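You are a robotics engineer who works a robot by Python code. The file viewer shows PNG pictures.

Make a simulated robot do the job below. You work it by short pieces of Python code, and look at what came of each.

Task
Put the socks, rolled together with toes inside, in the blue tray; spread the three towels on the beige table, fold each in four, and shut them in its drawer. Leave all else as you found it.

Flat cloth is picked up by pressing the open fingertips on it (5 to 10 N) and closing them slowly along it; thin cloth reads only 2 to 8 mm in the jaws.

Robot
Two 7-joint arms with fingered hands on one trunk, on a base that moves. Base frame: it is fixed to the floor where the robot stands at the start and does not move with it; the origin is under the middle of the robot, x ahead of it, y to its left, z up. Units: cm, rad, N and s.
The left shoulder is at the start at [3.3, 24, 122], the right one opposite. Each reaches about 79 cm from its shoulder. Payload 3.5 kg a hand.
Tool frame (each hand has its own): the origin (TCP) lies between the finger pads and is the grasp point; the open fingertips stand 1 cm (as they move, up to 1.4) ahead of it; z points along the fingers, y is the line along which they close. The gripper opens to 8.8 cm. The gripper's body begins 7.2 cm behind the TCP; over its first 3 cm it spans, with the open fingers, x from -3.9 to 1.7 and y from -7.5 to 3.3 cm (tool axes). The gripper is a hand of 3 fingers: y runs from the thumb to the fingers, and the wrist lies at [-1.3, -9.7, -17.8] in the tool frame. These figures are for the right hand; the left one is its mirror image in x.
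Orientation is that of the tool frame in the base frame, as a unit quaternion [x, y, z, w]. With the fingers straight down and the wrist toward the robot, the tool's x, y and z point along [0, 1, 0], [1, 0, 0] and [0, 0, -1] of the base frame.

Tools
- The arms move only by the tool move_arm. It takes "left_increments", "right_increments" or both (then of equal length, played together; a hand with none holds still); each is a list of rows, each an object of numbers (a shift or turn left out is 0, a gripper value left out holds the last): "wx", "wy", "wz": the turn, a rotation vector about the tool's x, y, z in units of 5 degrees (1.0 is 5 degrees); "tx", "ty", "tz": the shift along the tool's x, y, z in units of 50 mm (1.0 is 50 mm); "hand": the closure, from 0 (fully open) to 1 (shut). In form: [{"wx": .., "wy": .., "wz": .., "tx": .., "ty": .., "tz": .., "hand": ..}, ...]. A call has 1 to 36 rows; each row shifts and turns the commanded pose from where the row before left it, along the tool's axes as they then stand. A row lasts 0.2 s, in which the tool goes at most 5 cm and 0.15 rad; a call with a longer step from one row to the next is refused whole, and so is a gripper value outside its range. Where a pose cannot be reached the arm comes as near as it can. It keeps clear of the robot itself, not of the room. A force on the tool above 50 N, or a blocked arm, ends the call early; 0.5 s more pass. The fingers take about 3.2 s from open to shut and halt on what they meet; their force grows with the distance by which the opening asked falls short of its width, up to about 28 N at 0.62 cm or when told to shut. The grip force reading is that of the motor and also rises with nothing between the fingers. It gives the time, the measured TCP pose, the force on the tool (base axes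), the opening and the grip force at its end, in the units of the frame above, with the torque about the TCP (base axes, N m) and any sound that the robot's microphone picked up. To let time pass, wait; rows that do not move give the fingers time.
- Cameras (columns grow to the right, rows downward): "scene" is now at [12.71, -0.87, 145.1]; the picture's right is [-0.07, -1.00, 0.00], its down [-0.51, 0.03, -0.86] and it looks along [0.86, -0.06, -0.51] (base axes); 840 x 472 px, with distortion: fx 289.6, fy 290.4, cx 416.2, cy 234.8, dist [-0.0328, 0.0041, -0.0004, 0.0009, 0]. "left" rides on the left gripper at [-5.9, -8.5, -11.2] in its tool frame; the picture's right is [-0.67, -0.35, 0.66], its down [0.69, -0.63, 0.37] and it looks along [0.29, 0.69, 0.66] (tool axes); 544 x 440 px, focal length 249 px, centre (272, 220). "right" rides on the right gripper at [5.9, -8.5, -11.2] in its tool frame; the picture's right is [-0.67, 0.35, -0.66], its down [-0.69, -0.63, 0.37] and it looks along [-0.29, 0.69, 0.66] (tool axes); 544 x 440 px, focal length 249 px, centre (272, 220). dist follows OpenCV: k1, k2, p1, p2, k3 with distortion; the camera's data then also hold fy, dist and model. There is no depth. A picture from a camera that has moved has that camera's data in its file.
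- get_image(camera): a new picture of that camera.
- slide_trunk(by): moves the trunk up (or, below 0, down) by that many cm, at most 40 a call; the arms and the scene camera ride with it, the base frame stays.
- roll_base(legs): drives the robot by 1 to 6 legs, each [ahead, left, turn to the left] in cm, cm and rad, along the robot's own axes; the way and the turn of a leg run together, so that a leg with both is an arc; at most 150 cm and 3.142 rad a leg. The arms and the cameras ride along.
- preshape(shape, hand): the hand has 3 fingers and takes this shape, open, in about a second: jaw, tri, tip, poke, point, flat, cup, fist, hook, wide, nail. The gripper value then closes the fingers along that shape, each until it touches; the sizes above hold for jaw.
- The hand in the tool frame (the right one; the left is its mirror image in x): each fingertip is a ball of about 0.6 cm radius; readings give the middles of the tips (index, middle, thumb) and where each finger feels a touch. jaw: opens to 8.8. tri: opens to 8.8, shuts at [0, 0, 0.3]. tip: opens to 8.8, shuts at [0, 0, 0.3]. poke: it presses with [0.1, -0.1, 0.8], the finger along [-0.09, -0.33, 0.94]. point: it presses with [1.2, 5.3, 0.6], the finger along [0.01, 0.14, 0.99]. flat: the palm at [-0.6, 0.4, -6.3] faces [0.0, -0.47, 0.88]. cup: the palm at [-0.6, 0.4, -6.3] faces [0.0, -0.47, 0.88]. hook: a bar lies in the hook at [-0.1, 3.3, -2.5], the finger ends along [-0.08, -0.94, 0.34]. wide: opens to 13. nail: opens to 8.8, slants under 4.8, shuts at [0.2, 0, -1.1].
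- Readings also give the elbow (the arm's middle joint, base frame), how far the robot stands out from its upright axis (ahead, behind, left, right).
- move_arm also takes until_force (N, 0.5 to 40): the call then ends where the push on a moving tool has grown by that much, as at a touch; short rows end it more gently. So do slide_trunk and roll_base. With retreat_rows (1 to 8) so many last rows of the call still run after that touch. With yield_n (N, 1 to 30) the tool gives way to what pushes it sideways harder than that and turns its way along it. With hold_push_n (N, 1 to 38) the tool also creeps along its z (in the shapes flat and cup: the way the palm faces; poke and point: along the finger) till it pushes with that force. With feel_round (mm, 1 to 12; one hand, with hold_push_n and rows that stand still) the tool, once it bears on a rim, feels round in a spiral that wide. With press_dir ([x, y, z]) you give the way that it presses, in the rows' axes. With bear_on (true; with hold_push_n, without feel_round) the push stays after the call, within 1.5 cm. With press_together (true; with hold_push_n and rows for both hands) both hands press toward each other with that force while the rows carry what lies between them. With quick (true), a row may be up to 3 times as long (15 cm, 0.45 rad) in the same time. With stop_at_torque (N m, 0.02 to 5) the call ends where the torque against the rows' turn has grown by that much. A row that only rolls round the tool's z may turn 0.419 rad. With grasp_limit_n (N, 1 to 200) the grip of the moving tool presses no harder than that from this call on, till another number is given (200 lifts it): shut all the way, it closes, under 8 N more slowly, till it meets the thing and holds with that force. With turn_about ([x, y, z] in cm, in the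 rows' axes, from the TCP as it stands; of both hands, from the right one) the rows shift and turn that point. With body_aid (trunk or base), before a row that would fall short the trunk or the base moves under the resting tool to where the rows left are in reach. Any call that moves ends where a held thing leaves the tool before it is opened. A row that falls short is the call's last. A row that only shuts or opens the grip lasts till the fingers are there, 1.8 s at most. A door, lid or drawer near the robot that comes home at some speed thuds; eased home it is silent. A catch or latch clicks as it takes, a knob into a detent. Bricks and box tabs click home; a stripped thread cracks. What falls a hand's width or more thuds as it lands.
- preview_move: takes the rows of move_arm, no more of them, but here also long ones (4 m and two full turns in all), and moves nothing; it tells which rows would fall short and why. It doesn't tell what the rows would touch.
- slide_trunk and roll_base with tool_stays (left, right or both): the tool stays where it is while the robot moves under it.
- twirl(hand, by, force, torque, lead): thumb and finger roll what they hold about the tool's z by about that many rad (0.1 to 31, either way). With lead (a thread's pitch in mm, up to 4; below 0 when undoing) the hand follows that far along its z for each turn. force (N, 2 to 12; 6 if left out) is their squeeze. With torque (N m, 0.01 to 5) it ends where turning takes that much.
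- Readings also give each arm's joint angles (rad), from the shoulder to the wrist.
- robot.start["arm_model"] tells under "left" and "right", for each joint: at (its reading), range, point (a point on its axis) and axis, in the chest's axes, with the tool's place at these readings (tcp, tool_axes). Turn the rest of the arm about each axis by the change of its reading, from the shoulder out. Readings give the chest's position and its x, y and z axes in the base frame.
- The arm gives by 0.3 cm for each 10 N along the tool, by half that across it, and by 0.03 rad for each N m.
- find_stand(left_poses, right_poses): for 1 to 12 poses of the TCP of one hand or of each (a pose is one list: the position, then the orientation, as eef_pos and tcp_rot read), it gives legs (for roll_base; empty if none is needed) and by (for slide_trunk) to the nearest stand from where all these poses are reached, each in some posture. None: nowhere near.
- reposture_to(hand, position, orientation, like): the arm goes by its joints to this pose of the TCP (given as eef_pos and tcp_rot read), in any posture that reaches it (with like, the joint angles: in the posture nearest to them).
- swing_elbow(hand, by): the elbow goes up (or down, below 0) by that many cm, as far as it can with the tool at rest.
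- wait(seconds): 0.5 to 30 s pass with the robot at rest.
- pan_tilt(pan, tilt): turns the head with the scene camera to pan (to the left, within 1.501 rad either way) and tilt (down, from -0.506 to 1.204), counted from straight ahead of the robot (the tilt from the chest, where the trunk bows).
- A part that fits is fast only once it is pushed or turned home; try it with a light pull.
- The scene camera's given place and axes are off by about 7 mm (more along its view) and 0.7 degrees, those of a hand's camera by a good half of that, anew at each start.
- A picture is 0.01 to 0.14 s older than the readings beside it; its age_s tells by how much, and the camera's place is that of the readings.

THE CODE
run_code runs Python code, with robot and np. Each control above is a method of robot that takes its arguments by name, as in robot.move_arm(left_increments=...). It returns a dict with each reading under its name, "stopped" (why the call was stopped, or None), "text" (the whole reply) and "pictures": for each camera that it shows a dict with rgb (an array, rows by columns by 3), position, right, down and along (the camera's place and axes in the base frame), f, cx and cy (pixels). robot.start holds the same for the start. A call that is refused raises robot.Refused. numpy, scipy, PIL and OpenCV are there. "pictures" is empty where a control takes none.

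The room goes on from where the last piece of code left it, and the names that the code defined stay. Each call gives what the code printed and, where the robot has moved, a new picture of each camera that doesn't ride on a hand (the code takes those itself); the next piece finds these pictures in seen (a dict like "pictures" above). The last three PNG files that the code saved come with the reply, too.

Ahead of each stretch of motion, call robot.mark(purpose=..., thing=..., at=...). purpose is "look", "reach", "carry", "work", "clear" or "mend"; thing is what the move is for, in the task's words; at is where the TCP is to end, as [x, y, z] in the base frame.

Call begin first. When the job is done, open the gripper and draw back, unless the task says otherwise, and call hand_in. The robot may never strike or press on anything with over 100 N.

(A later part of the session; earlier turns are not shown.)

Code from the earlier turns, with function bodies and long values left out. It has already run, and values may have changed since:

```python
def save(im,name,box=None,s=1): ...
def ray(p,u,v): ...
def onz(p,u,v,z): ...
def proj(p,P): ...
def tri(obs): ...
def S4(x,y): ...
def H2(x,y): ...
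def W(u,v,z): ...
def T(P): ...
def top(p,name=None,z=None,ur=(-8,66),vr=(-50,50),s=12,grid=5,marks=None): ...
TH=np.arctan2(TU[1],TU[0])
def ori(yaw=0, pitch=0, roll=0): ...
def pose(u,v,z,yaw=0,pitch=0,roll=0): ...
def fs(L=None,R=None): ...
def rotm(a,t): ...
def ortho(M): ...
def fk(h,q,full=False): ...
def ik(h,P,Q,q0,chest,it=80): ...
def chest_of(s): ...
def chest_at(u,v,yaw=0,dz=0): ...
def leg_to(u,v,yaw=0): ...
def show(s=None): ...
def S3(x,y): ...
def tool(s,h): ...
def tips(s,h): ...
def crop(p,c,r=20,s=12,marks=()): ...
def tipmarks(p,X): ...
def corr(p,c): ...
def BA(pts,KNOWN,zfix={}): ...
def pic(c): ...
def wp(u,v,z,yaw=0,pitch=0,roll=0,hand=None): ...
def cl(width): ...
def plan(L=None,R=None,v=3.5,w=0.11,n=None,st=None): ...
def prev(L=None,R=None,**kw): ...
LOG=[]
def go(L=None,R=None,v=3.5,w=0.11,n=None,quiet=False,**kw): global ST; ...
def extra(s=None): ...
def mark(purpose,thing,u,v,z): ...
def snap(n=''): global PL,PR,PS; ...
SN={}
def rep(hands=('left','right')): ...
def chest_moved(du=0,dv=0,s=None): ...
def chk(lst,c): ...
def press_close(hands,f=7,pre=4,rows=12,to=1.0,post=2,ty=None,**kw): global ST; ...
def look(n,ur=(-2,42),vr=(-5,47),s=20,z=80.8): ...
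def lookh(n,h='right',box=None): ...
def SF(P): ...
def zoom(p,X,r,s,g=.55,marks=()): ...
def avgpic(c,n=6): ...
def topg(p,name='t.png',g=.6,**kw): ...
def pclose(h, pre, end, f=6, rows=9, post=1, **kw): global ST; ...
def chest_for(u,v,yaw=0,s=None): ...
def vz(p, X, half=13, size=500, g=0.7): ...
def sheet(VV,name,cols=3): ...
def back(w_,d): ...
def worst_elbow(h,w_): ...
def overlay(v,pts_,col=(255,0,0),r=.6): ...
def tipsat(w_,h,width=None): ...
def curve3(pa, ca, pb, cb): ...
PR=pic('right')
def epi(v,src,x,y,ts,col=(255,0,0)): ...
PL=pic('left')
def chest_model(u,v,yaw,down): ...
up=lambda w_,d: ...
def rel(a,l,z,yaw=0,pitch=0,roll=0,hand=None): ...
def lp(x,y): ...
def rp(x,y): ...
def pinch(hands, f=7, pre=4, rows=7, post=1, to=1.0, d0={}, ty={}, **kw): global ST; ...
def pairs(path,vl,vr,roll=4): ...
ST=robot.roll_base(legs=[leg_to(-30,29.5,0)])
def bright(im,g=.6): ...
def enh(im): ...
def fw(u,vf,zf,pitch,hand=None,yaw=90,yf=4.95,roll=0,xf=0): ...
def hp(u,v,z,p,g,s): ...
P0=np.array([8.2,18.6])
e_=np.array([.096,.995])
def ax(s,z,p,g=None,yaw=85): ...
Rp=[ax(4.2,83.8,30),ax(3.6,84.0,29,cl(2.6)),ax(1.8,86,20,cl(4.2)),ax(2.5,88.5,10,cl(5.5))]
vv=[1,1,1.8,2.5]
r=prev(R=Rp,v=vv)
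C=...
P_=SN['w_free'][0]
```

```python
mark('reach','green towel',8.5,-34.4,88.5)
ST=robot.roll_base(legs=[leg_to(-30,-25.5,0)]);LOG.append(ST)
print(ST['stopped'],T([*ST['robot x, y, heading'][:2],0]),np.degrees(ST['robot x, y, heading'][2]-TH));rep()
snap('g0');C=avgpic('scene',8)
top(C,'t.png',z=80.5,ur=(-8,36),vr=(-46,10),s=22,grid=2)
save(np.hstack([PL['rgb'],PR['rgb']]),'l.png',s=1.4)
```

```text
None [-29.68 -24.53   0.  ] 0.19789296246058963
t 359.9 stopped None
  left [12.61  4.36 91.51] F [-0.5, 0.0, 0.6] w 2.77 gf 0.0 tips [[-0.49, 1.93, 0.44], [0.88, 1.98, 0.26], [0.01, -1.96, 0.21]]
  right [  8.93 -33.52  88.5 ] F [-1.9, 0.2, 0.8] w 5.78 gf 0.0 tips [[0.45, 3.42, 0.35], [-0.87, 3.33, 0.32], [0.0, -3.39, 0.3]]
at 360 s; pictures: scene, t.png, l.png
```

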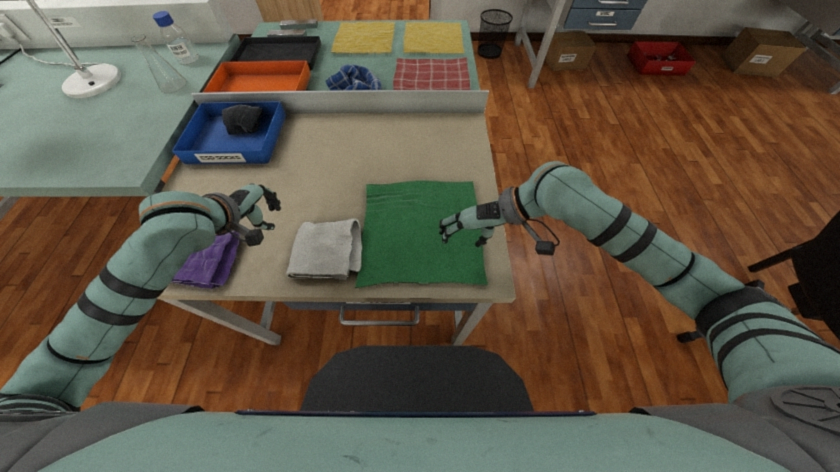

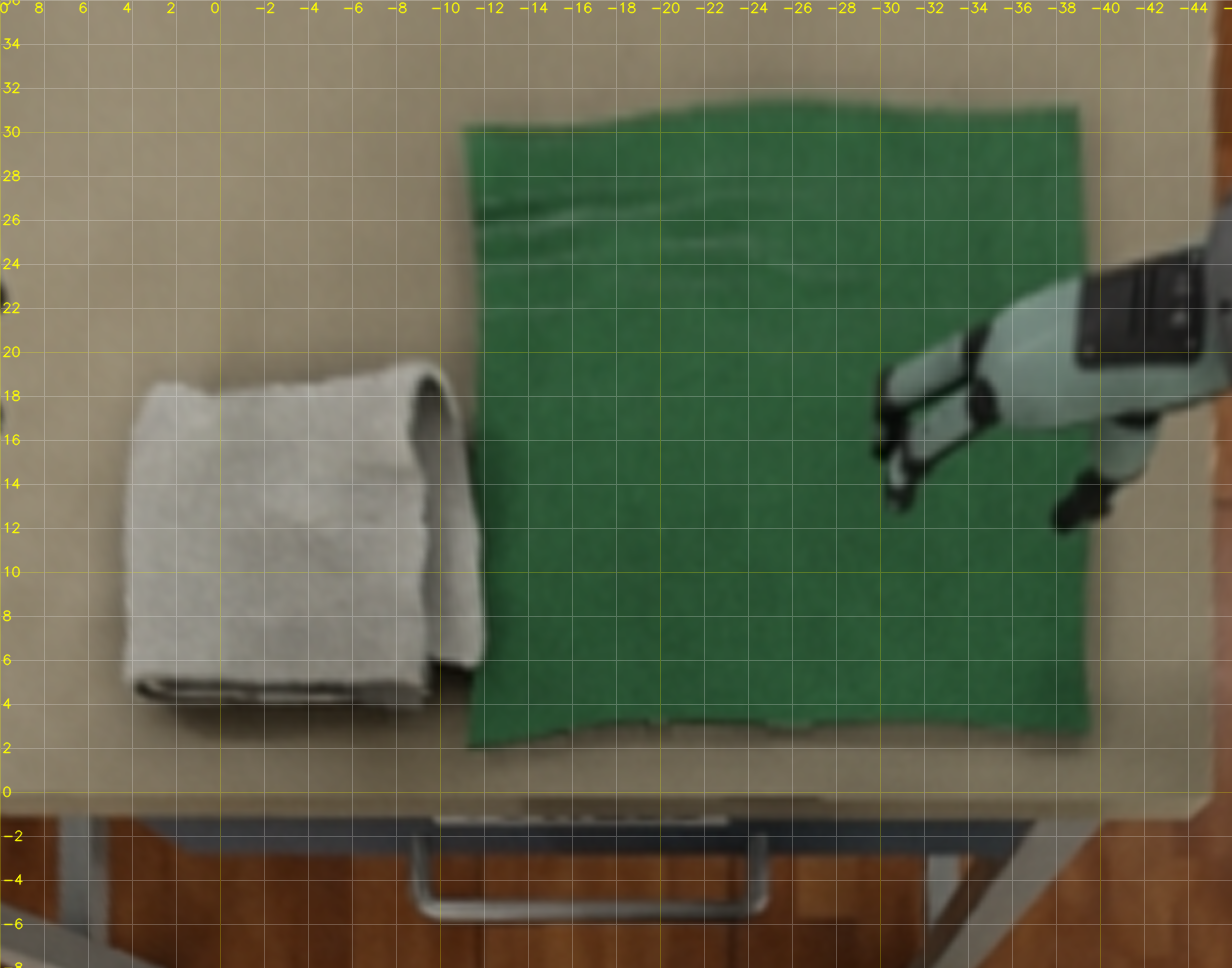

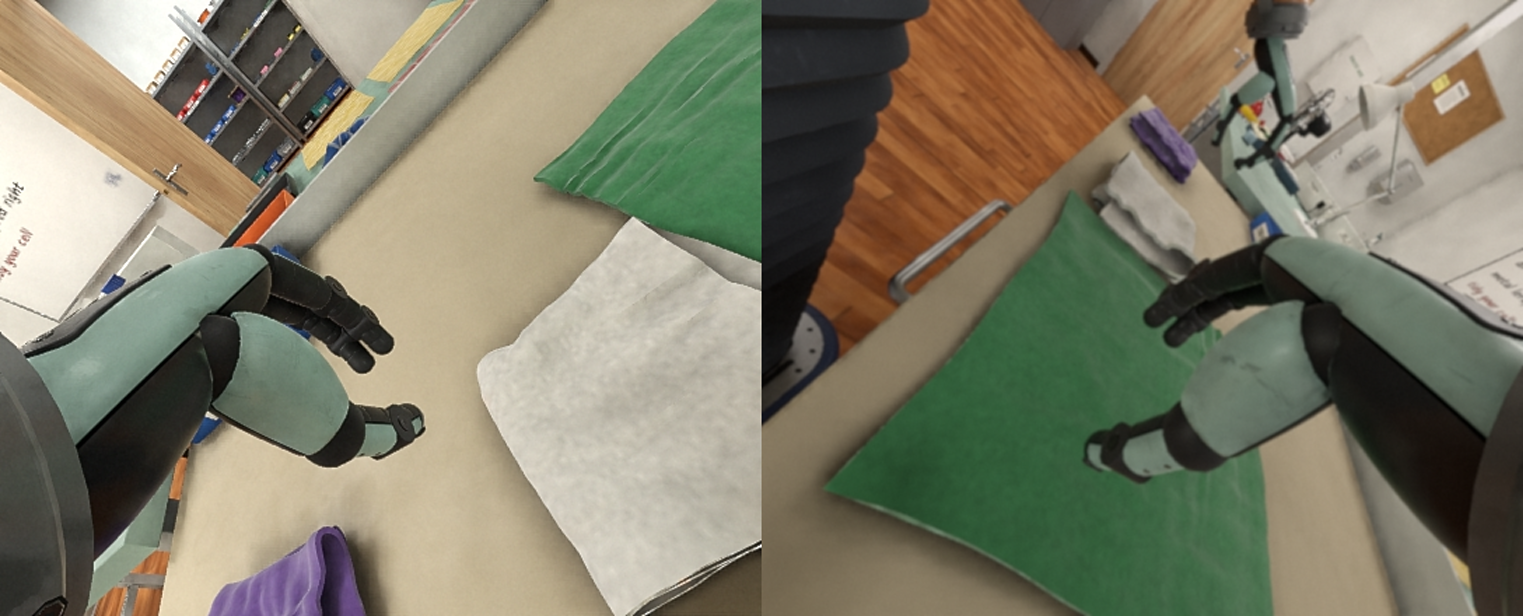

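```python
Lp=[wp(17,-2,91,0,6,-3),wp(24,-10.8,88.5,0,4,-1),wp(27.1,-13.1,84.3,0,2.5,0),wp(27.3,-13.3,81.8,0,2.5,0)]
Rp=[wp(15.5,-35,89.5,52,6,0,hand=cl(4.3)),wp(24,-36.3,88.3,14,4,0,hand=cl(2.7)),wp(28,-36.8,84.3,0,2.5,0),wp(28.2,-36.8,81.8,0,2.5,0)]
vv=[3.5,3.5,2.5,1.3]
r=prev(Lp,Rp,v=vv,w=.13)
if 'fall short' not in r['text']:
    mark('reach','green towel',27.8,-25,81.8)
    go(Lp,Rp,v=vv,w=.13)
    snap('g_far')
    tl=[T(x) for x in tips(ST,'left')];tr_=[T(x) for x in tips(ST,'right')];print(tl,tr_)
    a=top(PL,z=80.5,ur=(20,36),vr=(-24,-7),s=36,grid=2,marks=tl);b=top(PR,z=80.5,ur=(20,36),vr=(-43,-26),s=36,grid=2,marks=tr_)
    save(np.hstack([a,b]),'h.png')
```

```text
14 rows: every row is in reach
left fingertips at the last pose, as now bent (base frame): [[98.1, -26.1, 81.4], [98.5, -24.7, 81.5], [94.4, -24.6, 81.4]]
right fingertips at the last pose, as now bent (base frame): [[94.5, -48.4, 81.5], [94.0, -49.8, 81.6], [87.8, -47.2, 81.3]]
rows 14 t 363.7 stopped None
  left [ 27.33 -13.18  81.78] err 0.12 0.2 F [-1.0, -0.1, -0.2] w 2.77 gf 0.1 elb [-5.79  6.13 97.5 ]
  right [ 28.17 -36.79  81.82] err 0.04 0.3 F [-0.4, 0.6, 1.0] w 2.55 gf 0.0 elb [ -5.22 -55.67  98.  ]
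  > left joints allow a turn about the tool's z of: [1.92, -1.571]
  > right joints allow a turn about the tool's z of: [1.571, -1.745]
[array([ 29.28, -13.68,  81.43]), array([ 29.33, -12.31,  81.61]), array([ 25.39, -13.17,  81.48])] [array([ 30.22, -36.32,  81.47]), array([ 30.18, -37.69,  81.64]), array([ 26.15, -36.77,  81.41])]
at 364 s; pictures: scene, h.png
```

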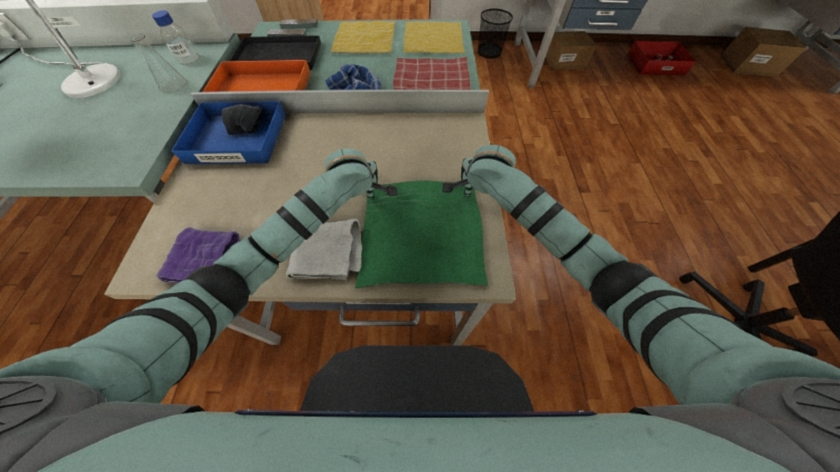

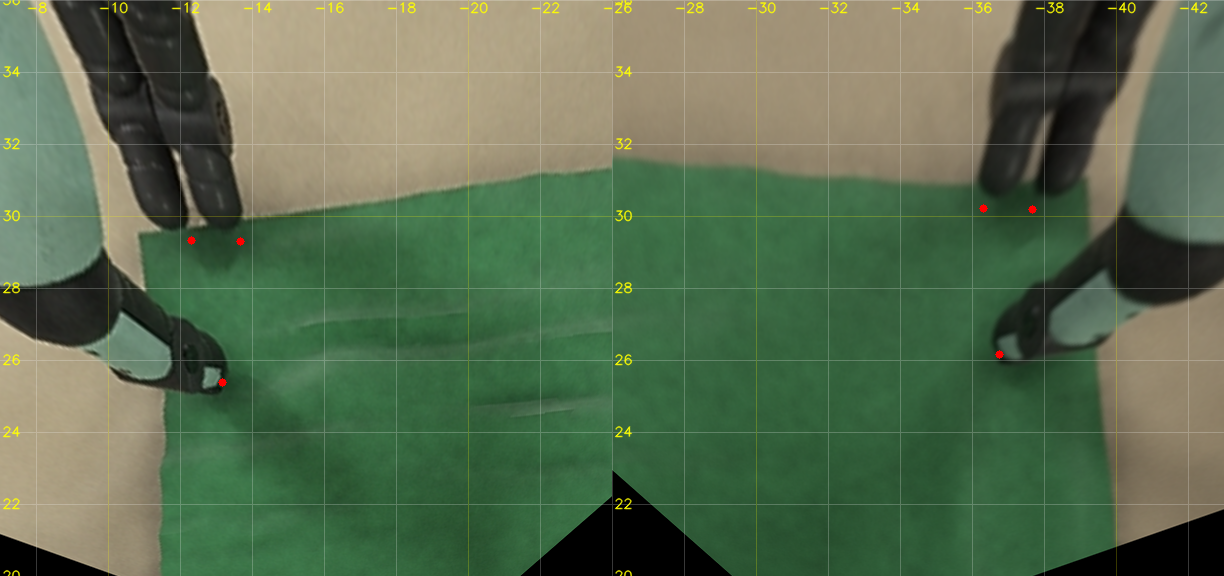

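```python
mark('reach','green towel',27.7,-25,81.0)
pinch(['left','right'],d0={'left':(0,-.22),'right':(0,0)})
if min(ST['left_width'],ST['right_width'])>.15 and not ST['stopped']:
    Lp=[wp(28.3,-14.4,81.9,0,2.5,0),wp(29.3,-15.6,83.3,0,3,0)]
    Rp=[wp(29.2,-38.0,81.9,0,2.5,0),wp(30.1,-39.2,83.3,0,3,0)]
    mark('work','fold the green towel in half',29.7,-27.4,83.3)
    go(Lp,Rp,v=[1.2,1.2])
snap('g_pinch');C=avgpic('scene',6)
save(np.hstack([PL['rgb'],PR['rgb']]),'l.png',s=1.4)
top(C,'t.png',z=80.5,ur=(-2,36),vr=(-46,0),s=22,grid=2)
```

```text
t 368.8 stopped None
  left [ 27.13 -13.16  81.1 ] F [0.7, 1.4, 5.8] w 0.57 gf 27.8 tips [[-0.6, 0.86, 0.29], [0.81, 0.75, 0.2], [-0.11, -0.43, 0.1]]
  right [ 28.23 -36.81  81.13] F [-1.6, -0.3, 7.4] w 0.42 gf 27.7 tips [[0.6, 0.79, 0.33], [-0.83, 0.61, 0.22], [0.1, -0.37, 0.14]]
  > left joints allow a turn about the tool's z of: [1.745, -1.571]
  > right joints allow a turn about the tool's z of: [1.571, -1.745]
rows 4 t 370.5 stopped None
  left [ 29.27 -15.66  82.94] err 0.37 0.4 F [0.2, 0.5, -3.1] w 0.38 gf 27.6 elb [-3.95  3.52 98.6 ]
  right [ 30.15 -39.15  82.99] err 0.32 0.3 F [-0.1, 1.7, -2.1] w 0.19 gf 28.3 elb [ -4.35 -56.58  99.1 ]
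  > left joints allow a turn about the tool's z of: [1.571, -1.396]
  > right joints allow a turn about the tool's z of: [1.571, -1.571]
at 371 s; pictures: scene, l.png, t.png
```

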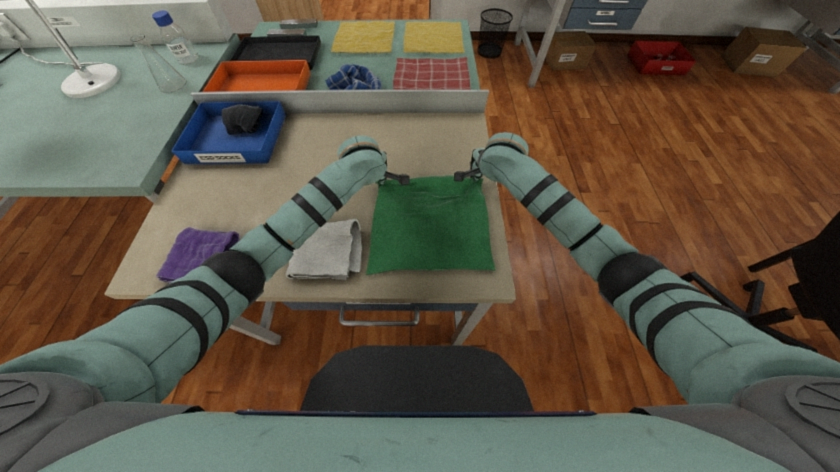

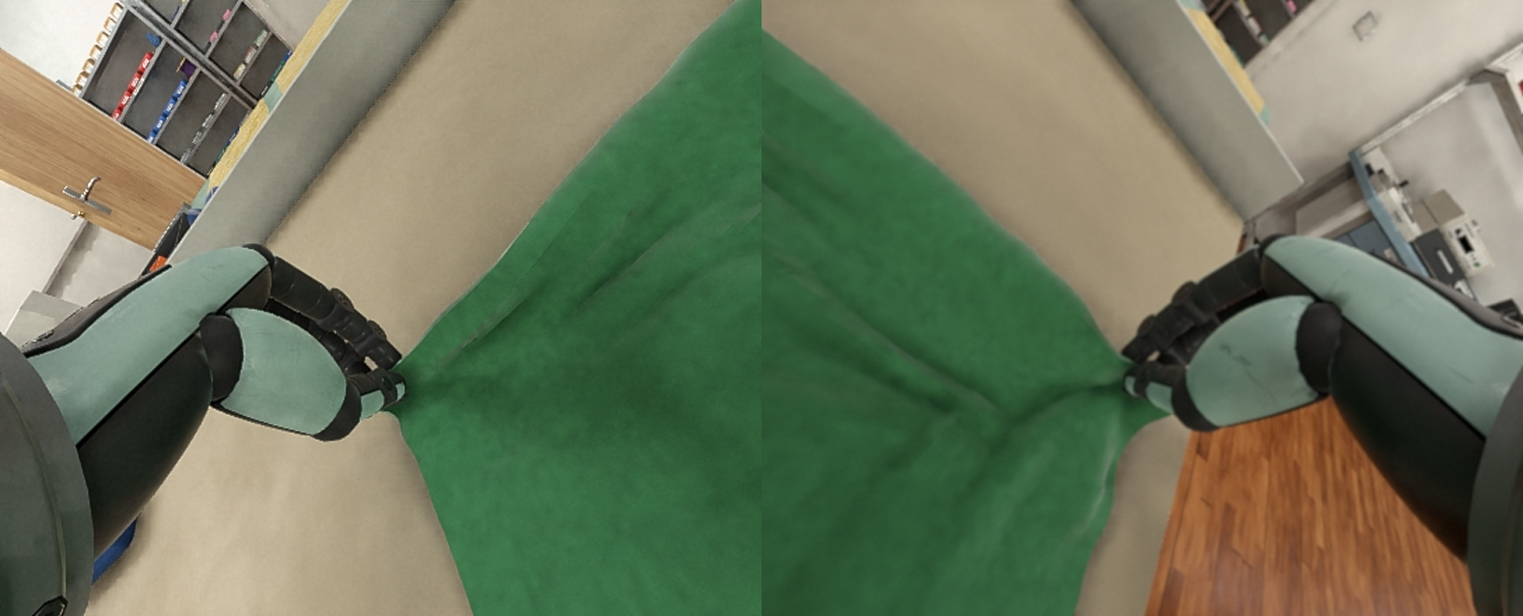

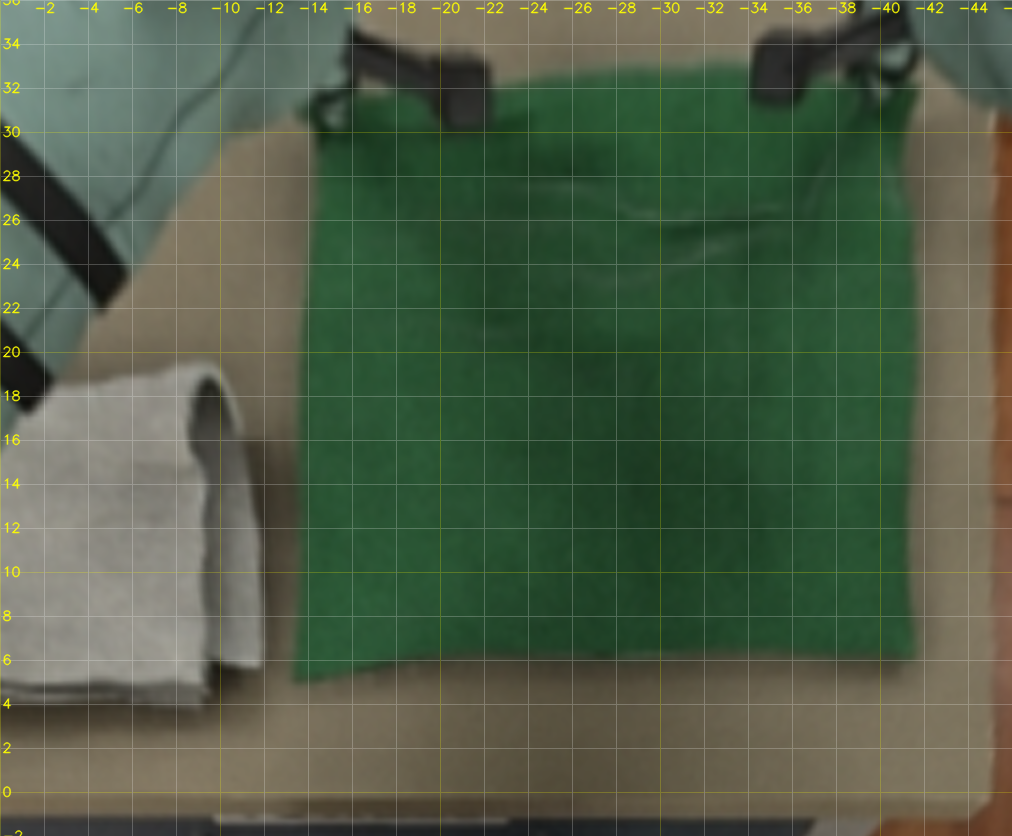

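```python
path=[(22.6,85.6,7),(18.6,89.0,13),(13.2,90.6,20),(8.0,88.4,25),(5.1,85.2,27),(3.9,83.3,28)]
Lp=[wp(5.4+u,-15.6,z,0,p,-min(i,4)) for i,(u,z,p) in enumerate(path)]
Rp=[wp(6.1+u,-39.2,z,0,p,min(i,4)) for i,(u,z,p) in enumerate(path)]
vv=[1.7,2.2,2.2,2.2,1.8,1.3]
r=prev(Lp,Rp,v=vv)
if 'fall short' not in r['text']:
    mark('work','fold the green towel in half',9.6,-27.4,83.3)
    go(Lp,Rp,v=vv)
    look('g_f1a',ur=(-2,30),vr=(-48,-6),s=24,z=80.6)
```

```text
14 rows: every row is in reach
left fingertips at the last pose, as now bent (base frame): [[79.1, -23.5, 83.5], [79.2, -21.9, 83.3], [78.0, -22.7, 83.0]]
right fingertips at the last pose, as now bent (base frame): [[73.7, -45.2, 83.4], [73.2, -46.5, 83.3], [72.6, -45.5, 83.1]]
rows 14 t 373.7 stopped None
  left [  9.25 -15.63  83.26] err 0.07 0.4 F [0.2, -0.4, 0.0] w 0.34 gf 28.2 elb [-21.46  11.94  92.6 ]
  right [  9.92 -39.1   83.27] err 0.13 0.1 F [-2.5, 2.9, 3.0] w 0.19 gf 27.5 elb [-24.53 -64.32  94.  ]
  > left joints allow a turn about the tool's z of: [3.665, -0.873]
  > right joints allow a turn about the tool's z of: [1.047, -4.538]
at 374 s; pictures: scene, l.png, t.png
```

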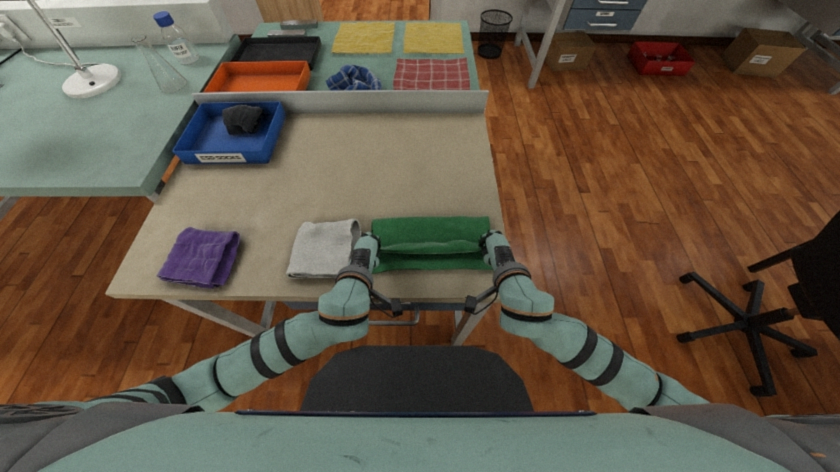

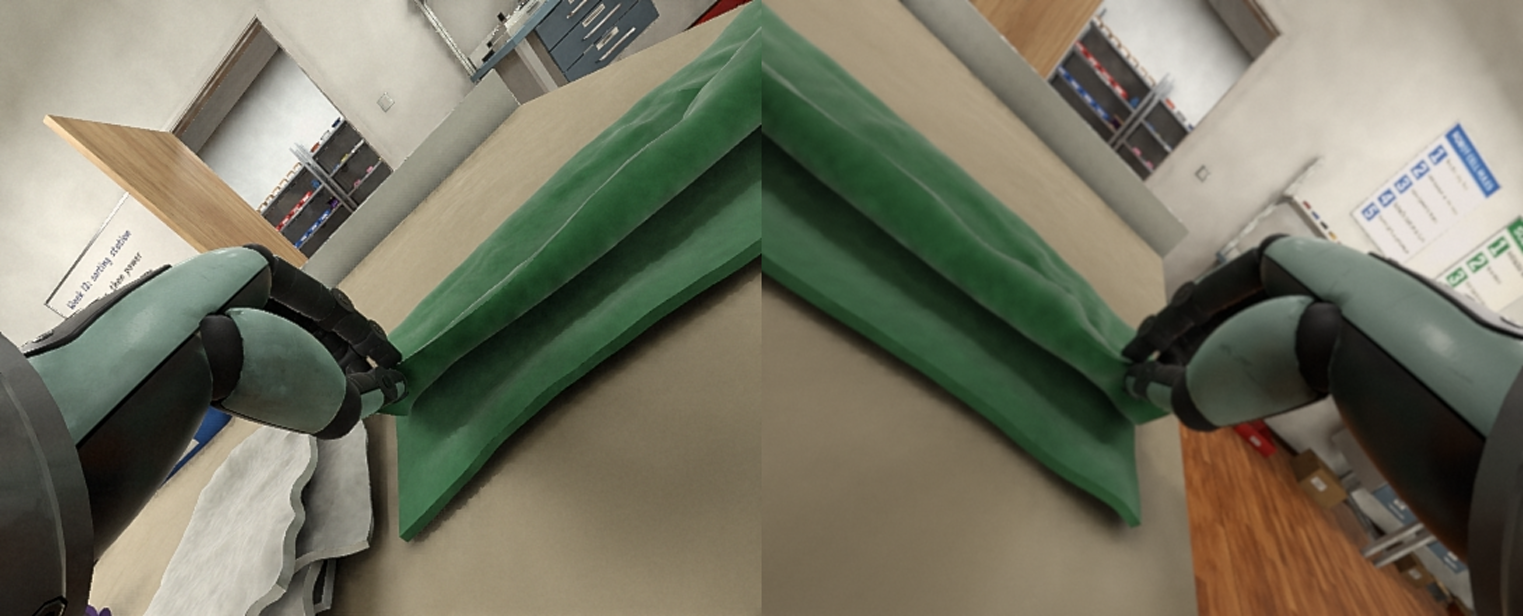

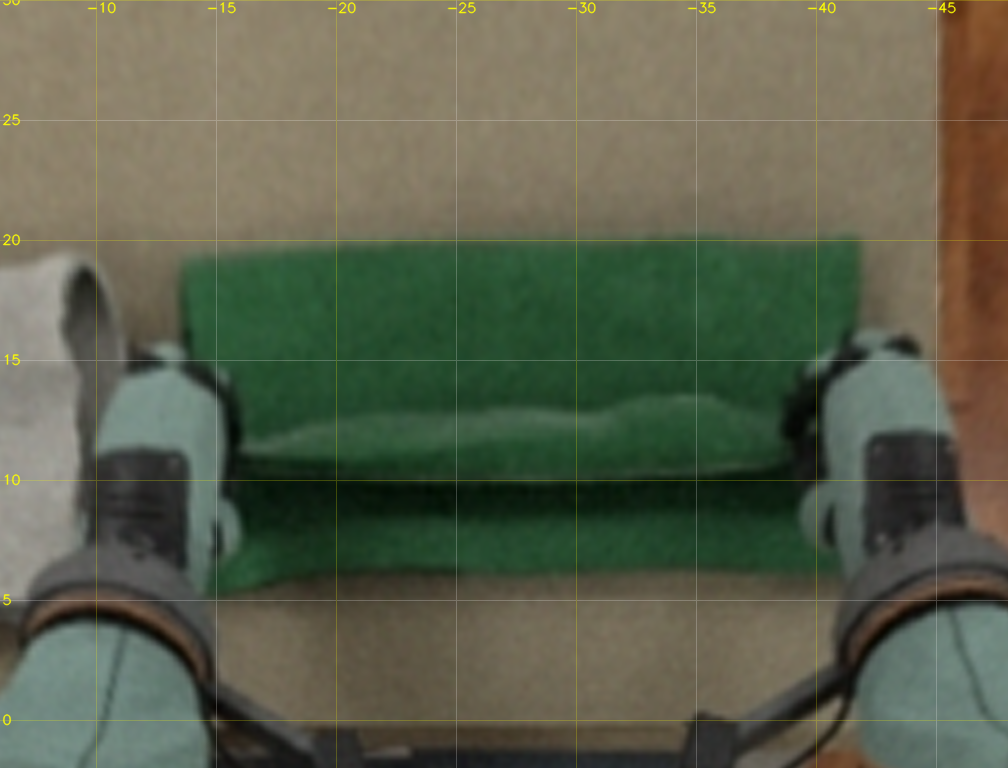

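```python
path=[(3.6,83.1,29,None),(3.0,83.3,28,cl(2.4)),(1.1,85.5,20,cl(3.6)),(1.6,89,10,cl(3.4))]
Lp=[hp(5.4+u,-15.6,z,p,g,-1) for (u,z,p,g) in path]
Rp=[hp(6.1+u,-39.15,z,p,g,1) for (u,z,p,g) in path]
vv=[1.0,1,1.8,2.5]
r=prev(Lp,Rp,v=vv)
if 'fall short' not in r['text']:
    mark('clear','green towel',7.3,-27.4,89)
    go(Lp,Rp,v=vv)
    look('g_f1b',ur=(-2,30),vr=(-48,-6),s=24,z=80.9)
```

```text
9 rows: every row is in reach
left fingertips at the last pose, as now bent (base frame): [[76.9, -22.8, 88.8], [77.1, -21.4, 88.9], [75.7, -22.1, 88.8]]
right fingertips at the last pose, as now bent (base frame): [[71.5, -44.6, 88.9], [71.0, -46.0, 88.9], [70.4, -45.0, 88.9]]
rows 9 t 376.7 stopped None
  left [  7.03 -15.55  88.96] err 0.07 0.4 F [-1.7, 0.5, -2.6] w 3.27 gf 0.1 elb [-21.07   7.07  90.9 ]
  right [  7.73 -39.17  89.01] err 0.04 0.2 F [-0.7, 1.9, 0.9] w 3.31 gf 0.1 elb [-21.7  -61.79  92.9 ]
  > left joints allow a turn about the tool's z of: [5.585, -0.698]
  > right joints allow a turn about the tool's z of: [0.873, -5.411]
at 377 s; pictures: scene, l.png, t.png
```

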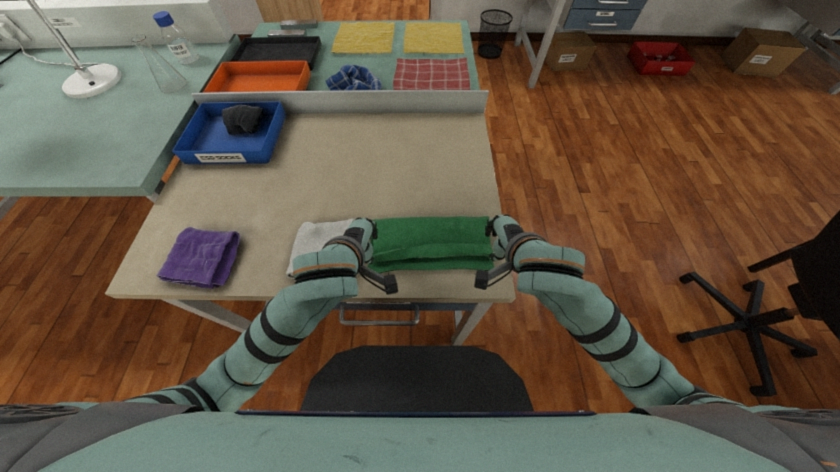

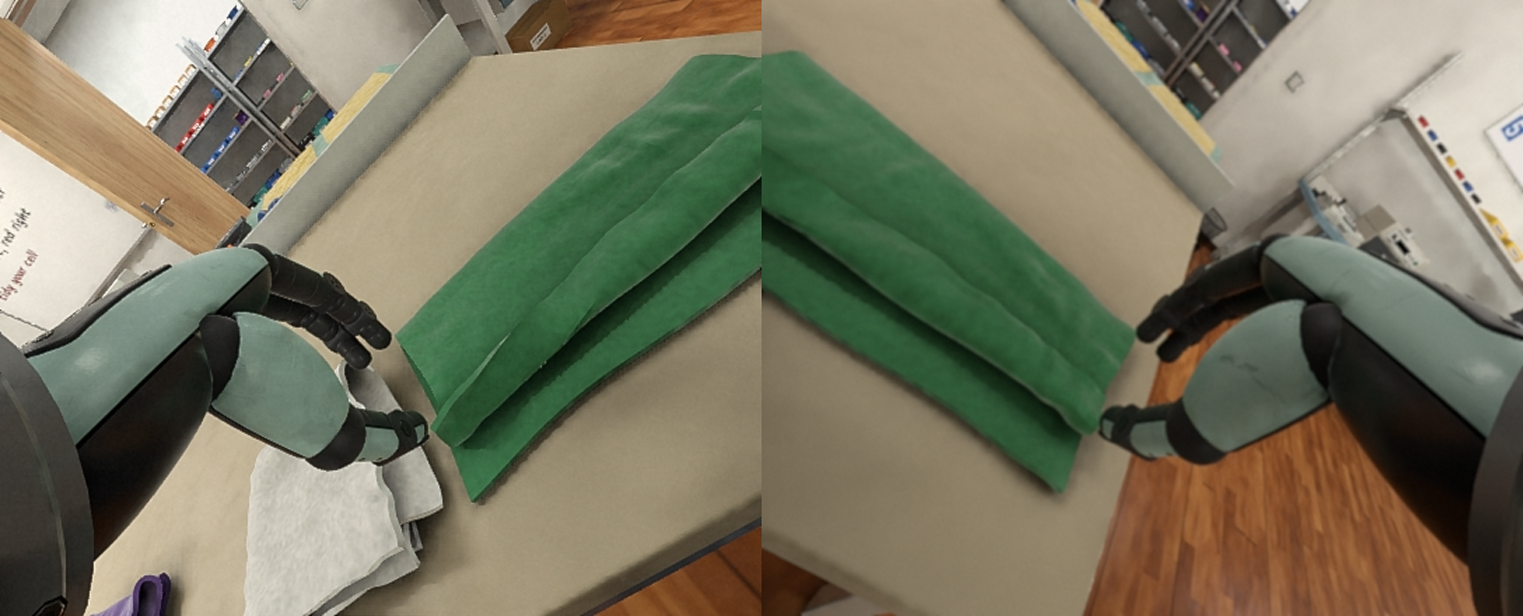

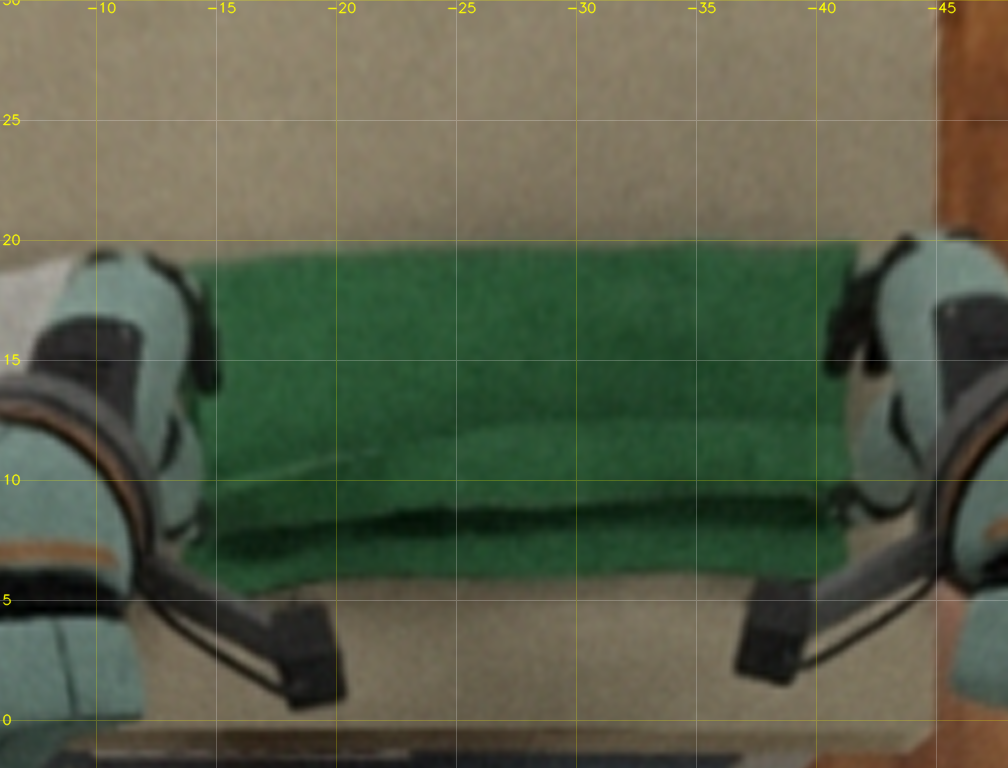

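```python
A=avgpic('left',6);B=avgpic('right',6);C=avgpic('scene',8)
def enh2(im):
    m=(im[...,1].astype(int)-im[...,0])>20;g=im[...,1].astype(float)
    lo,hi=np.percentile(g[m],[3,99.7])
    return np.clip((im.astype(float)-lo*.6)/(hi*1.1-lo*.6)*255,0,255).astype(np.uint8)
ims=[enh2(top(p,z=82,ur=(2,22),vr=(-44,-11),s=22,grid=2)) for p in (A,B,C)]
save(np.vstack([np.hstack(ims[:2]),np.hstack([ims[2],ims[2]*0])]),'h.png')
for p in (A,B,C): print(T(p['position']))
```

```text
[ -3.45 -20.79  98.97]
[ -2.74 -33.82  98.82]
[-19.16 -24.82 139.31]
at 377 s; pictures: h.png
```

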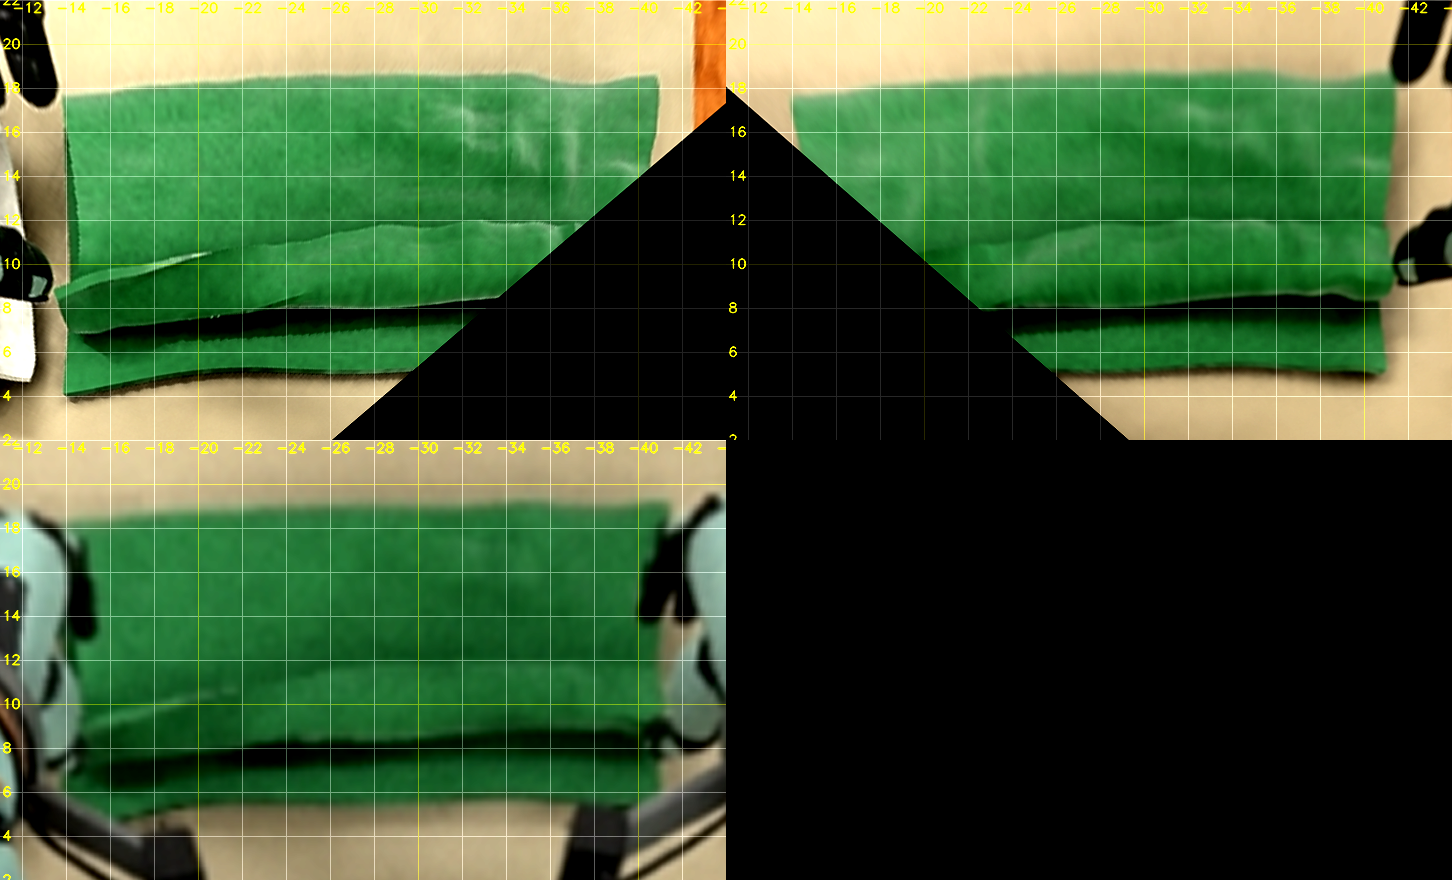

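```python
path=[(13.6,85.8,-7,cl(5)),(13.4,82.6,-12,None),(12.2,82.0,-12,None),(9,82.0,-12,None),(6.3,82.05,-12,None),(5.0,83,-10,None),(6.5,87.5,-3,cl(3.4))]
Lp=[fw(u-(1.3 if i<3 else .6),-18.3,z,p,g,yaw=0,yf=3.1,roll=-5) for i,(u,z,p,g) in enumerate(path)]
Rp=[fw(u,-37.5,z,p,g,yaw=0,yf=3.1,roll=5) for u,z,p,g in path]
vv=[2.5,1.6,1.1,1.3,1.4,1.4,2.2]
r=prev(Lp,Rp,v=vv)
if 'fall short' not in r['text']:
    mark('mend','green towel',3.2,-28,88)
    go(Lp,Rp,v=vv)
    look('g_f1c',ur=(-2,30),vr=(-48,-6),s=24,z=80.9)
```

```text
15 rows: every row is in reach
left fingertips at the last pose, as now bent (base frame): [[73.4, -24.7, 87.5], [73.8, -23.3, 87.4], [69.1, -23.0, 87.7]]
right fingertips at the last pose, as now bent (base frame): [[69.2, -42.4, 87.5], [68.8, -43.9, 87.4], [64.7, -41.7, 87.7]]
rows 15 t 380.1 stopped None
  left [  2.89 -18.26  87.91] err 0.08 0.2 F [-2.4, -0.2, -1.8] w 3.31 gf 0.0 elb [-20.37   3.74  90.3 ]
  right [  3.39 -37.56  87.91] err 0.04 0.4 F [-2.5, 1.9, 0.1] w 3.46 gf 0.0 elb [-22.85 -57.54  91.1 ]
  > left joints allow a turn about the tool's z of: [5.76, -0.524]
  > right joints allow a turn about the tool's z of: [0.698, -5.585]
at 380 s; pictures: scene, l.png, t.png
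```

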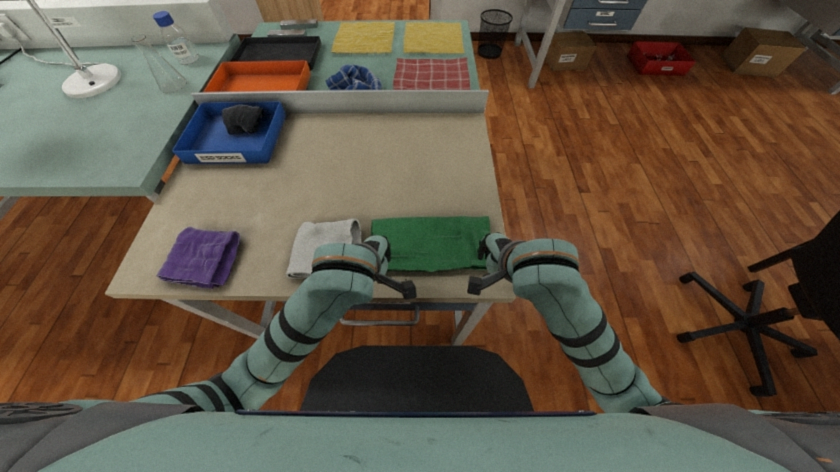

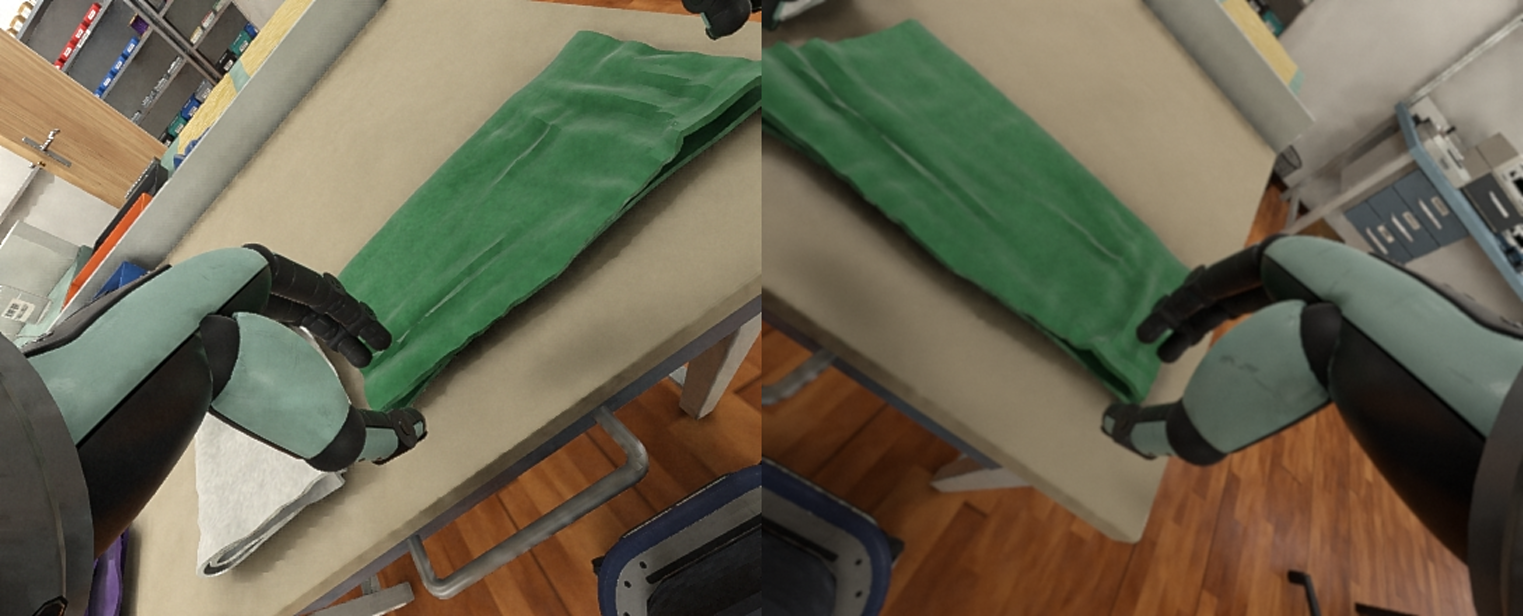

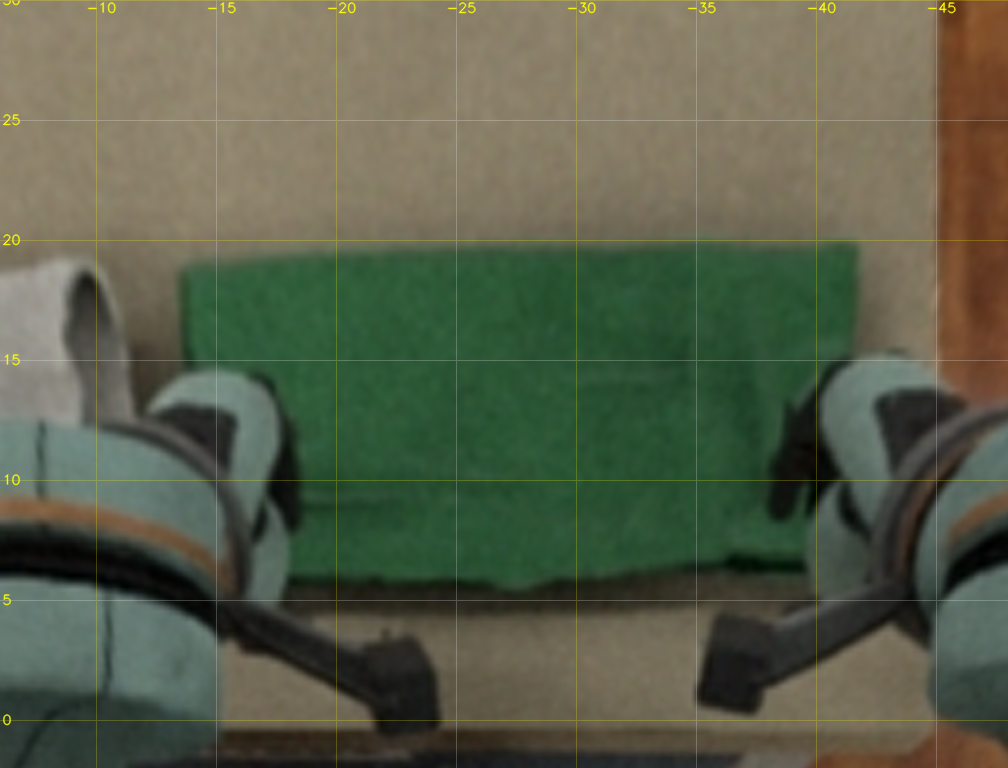

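```python
Lp=[wp(6.5,-12,89.5,-6,2,-4),wp(10.5,-1,91,-20,6,-2),wp(12,3,92,-28,8,0),(None,None,None)]
Rp=[wp(6.5,-33,89.3,25,2,3),wp(10.5,-23,88.8,63,3,0),wp(12.2,-17.6,85.3,87,2.5,0),wp(12.3,-17.1,82.3,90,2.5,0)]
vv=[3.5,3.5,2.8,1.3]
r=prev(Lp,Rp,v=vv,w=.13)
if 'fall short' not in r['text']:
    mark('reach','green towel',12.3,-17.1,82.3)
    go(Lp,Rp,v=vv,w=.13)
    snap('g_f2b');C=avgpic('scene',6)
    tp=[T(x) for x in tips(ST,'right')];print(tp,ST['right_joint angles'])
    save(np.hstack([PL['rgb'],PR['rgb']]),'l.png',s=1.4)
    save(np.hstack([top(PR,z=81.2,ur=(2,24),vr=(-26,-8),s=30,grid=2,marks=tp),top(PL,z=81.2,ur=(2,24),vr=(-26,-8),s=30,grid=2,marks=tp)]),'h.png')
```

```text
17 rows: every row is in reach
left fingertips at the last pose, as now bent (base frame): [[86.9, -7.3, 92.0], [88.0, -6.4, 92.0], [84.0, -3.9, 91.5]]
right fingertips at the last pose, as now bent (base frame): [[80.9, -22.5, 82.0], [82.4, -22.9, 82.0], [80.2, -27.1, 82.0]]
rows 17 t 384.7 stopped None
  left [11.9   3.02 91.97] err 0.1 0.5 F [-1.1, -2.1, -0.5] w 3.38 gf 0.1 elb [-22.22  25.09 104.  ]
  right [ 12.3  -16.98  82.29] err 0.12 0.6 F [-0.5, 1.2, 0.5] w 3.5 gf 0.0 elb [ -3.75 -50.4   98.3 ]
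  > left joints allow a turn about the tool's z of: [4.712, -1.92]
  > right joints allow a turn about the tool's z of: [1.396, -1.396]
[array([ 11.82, -14.66,  82.03]), array([ 13.33, -14.68,  82.11]), array([ 12.3 , -19.36,  82.  ])] [0.782, 0.239, -0.829, 1.449, 1.442, -1.346, -0.258]
at 385 s; pictures: scene, l.png, h.png
```

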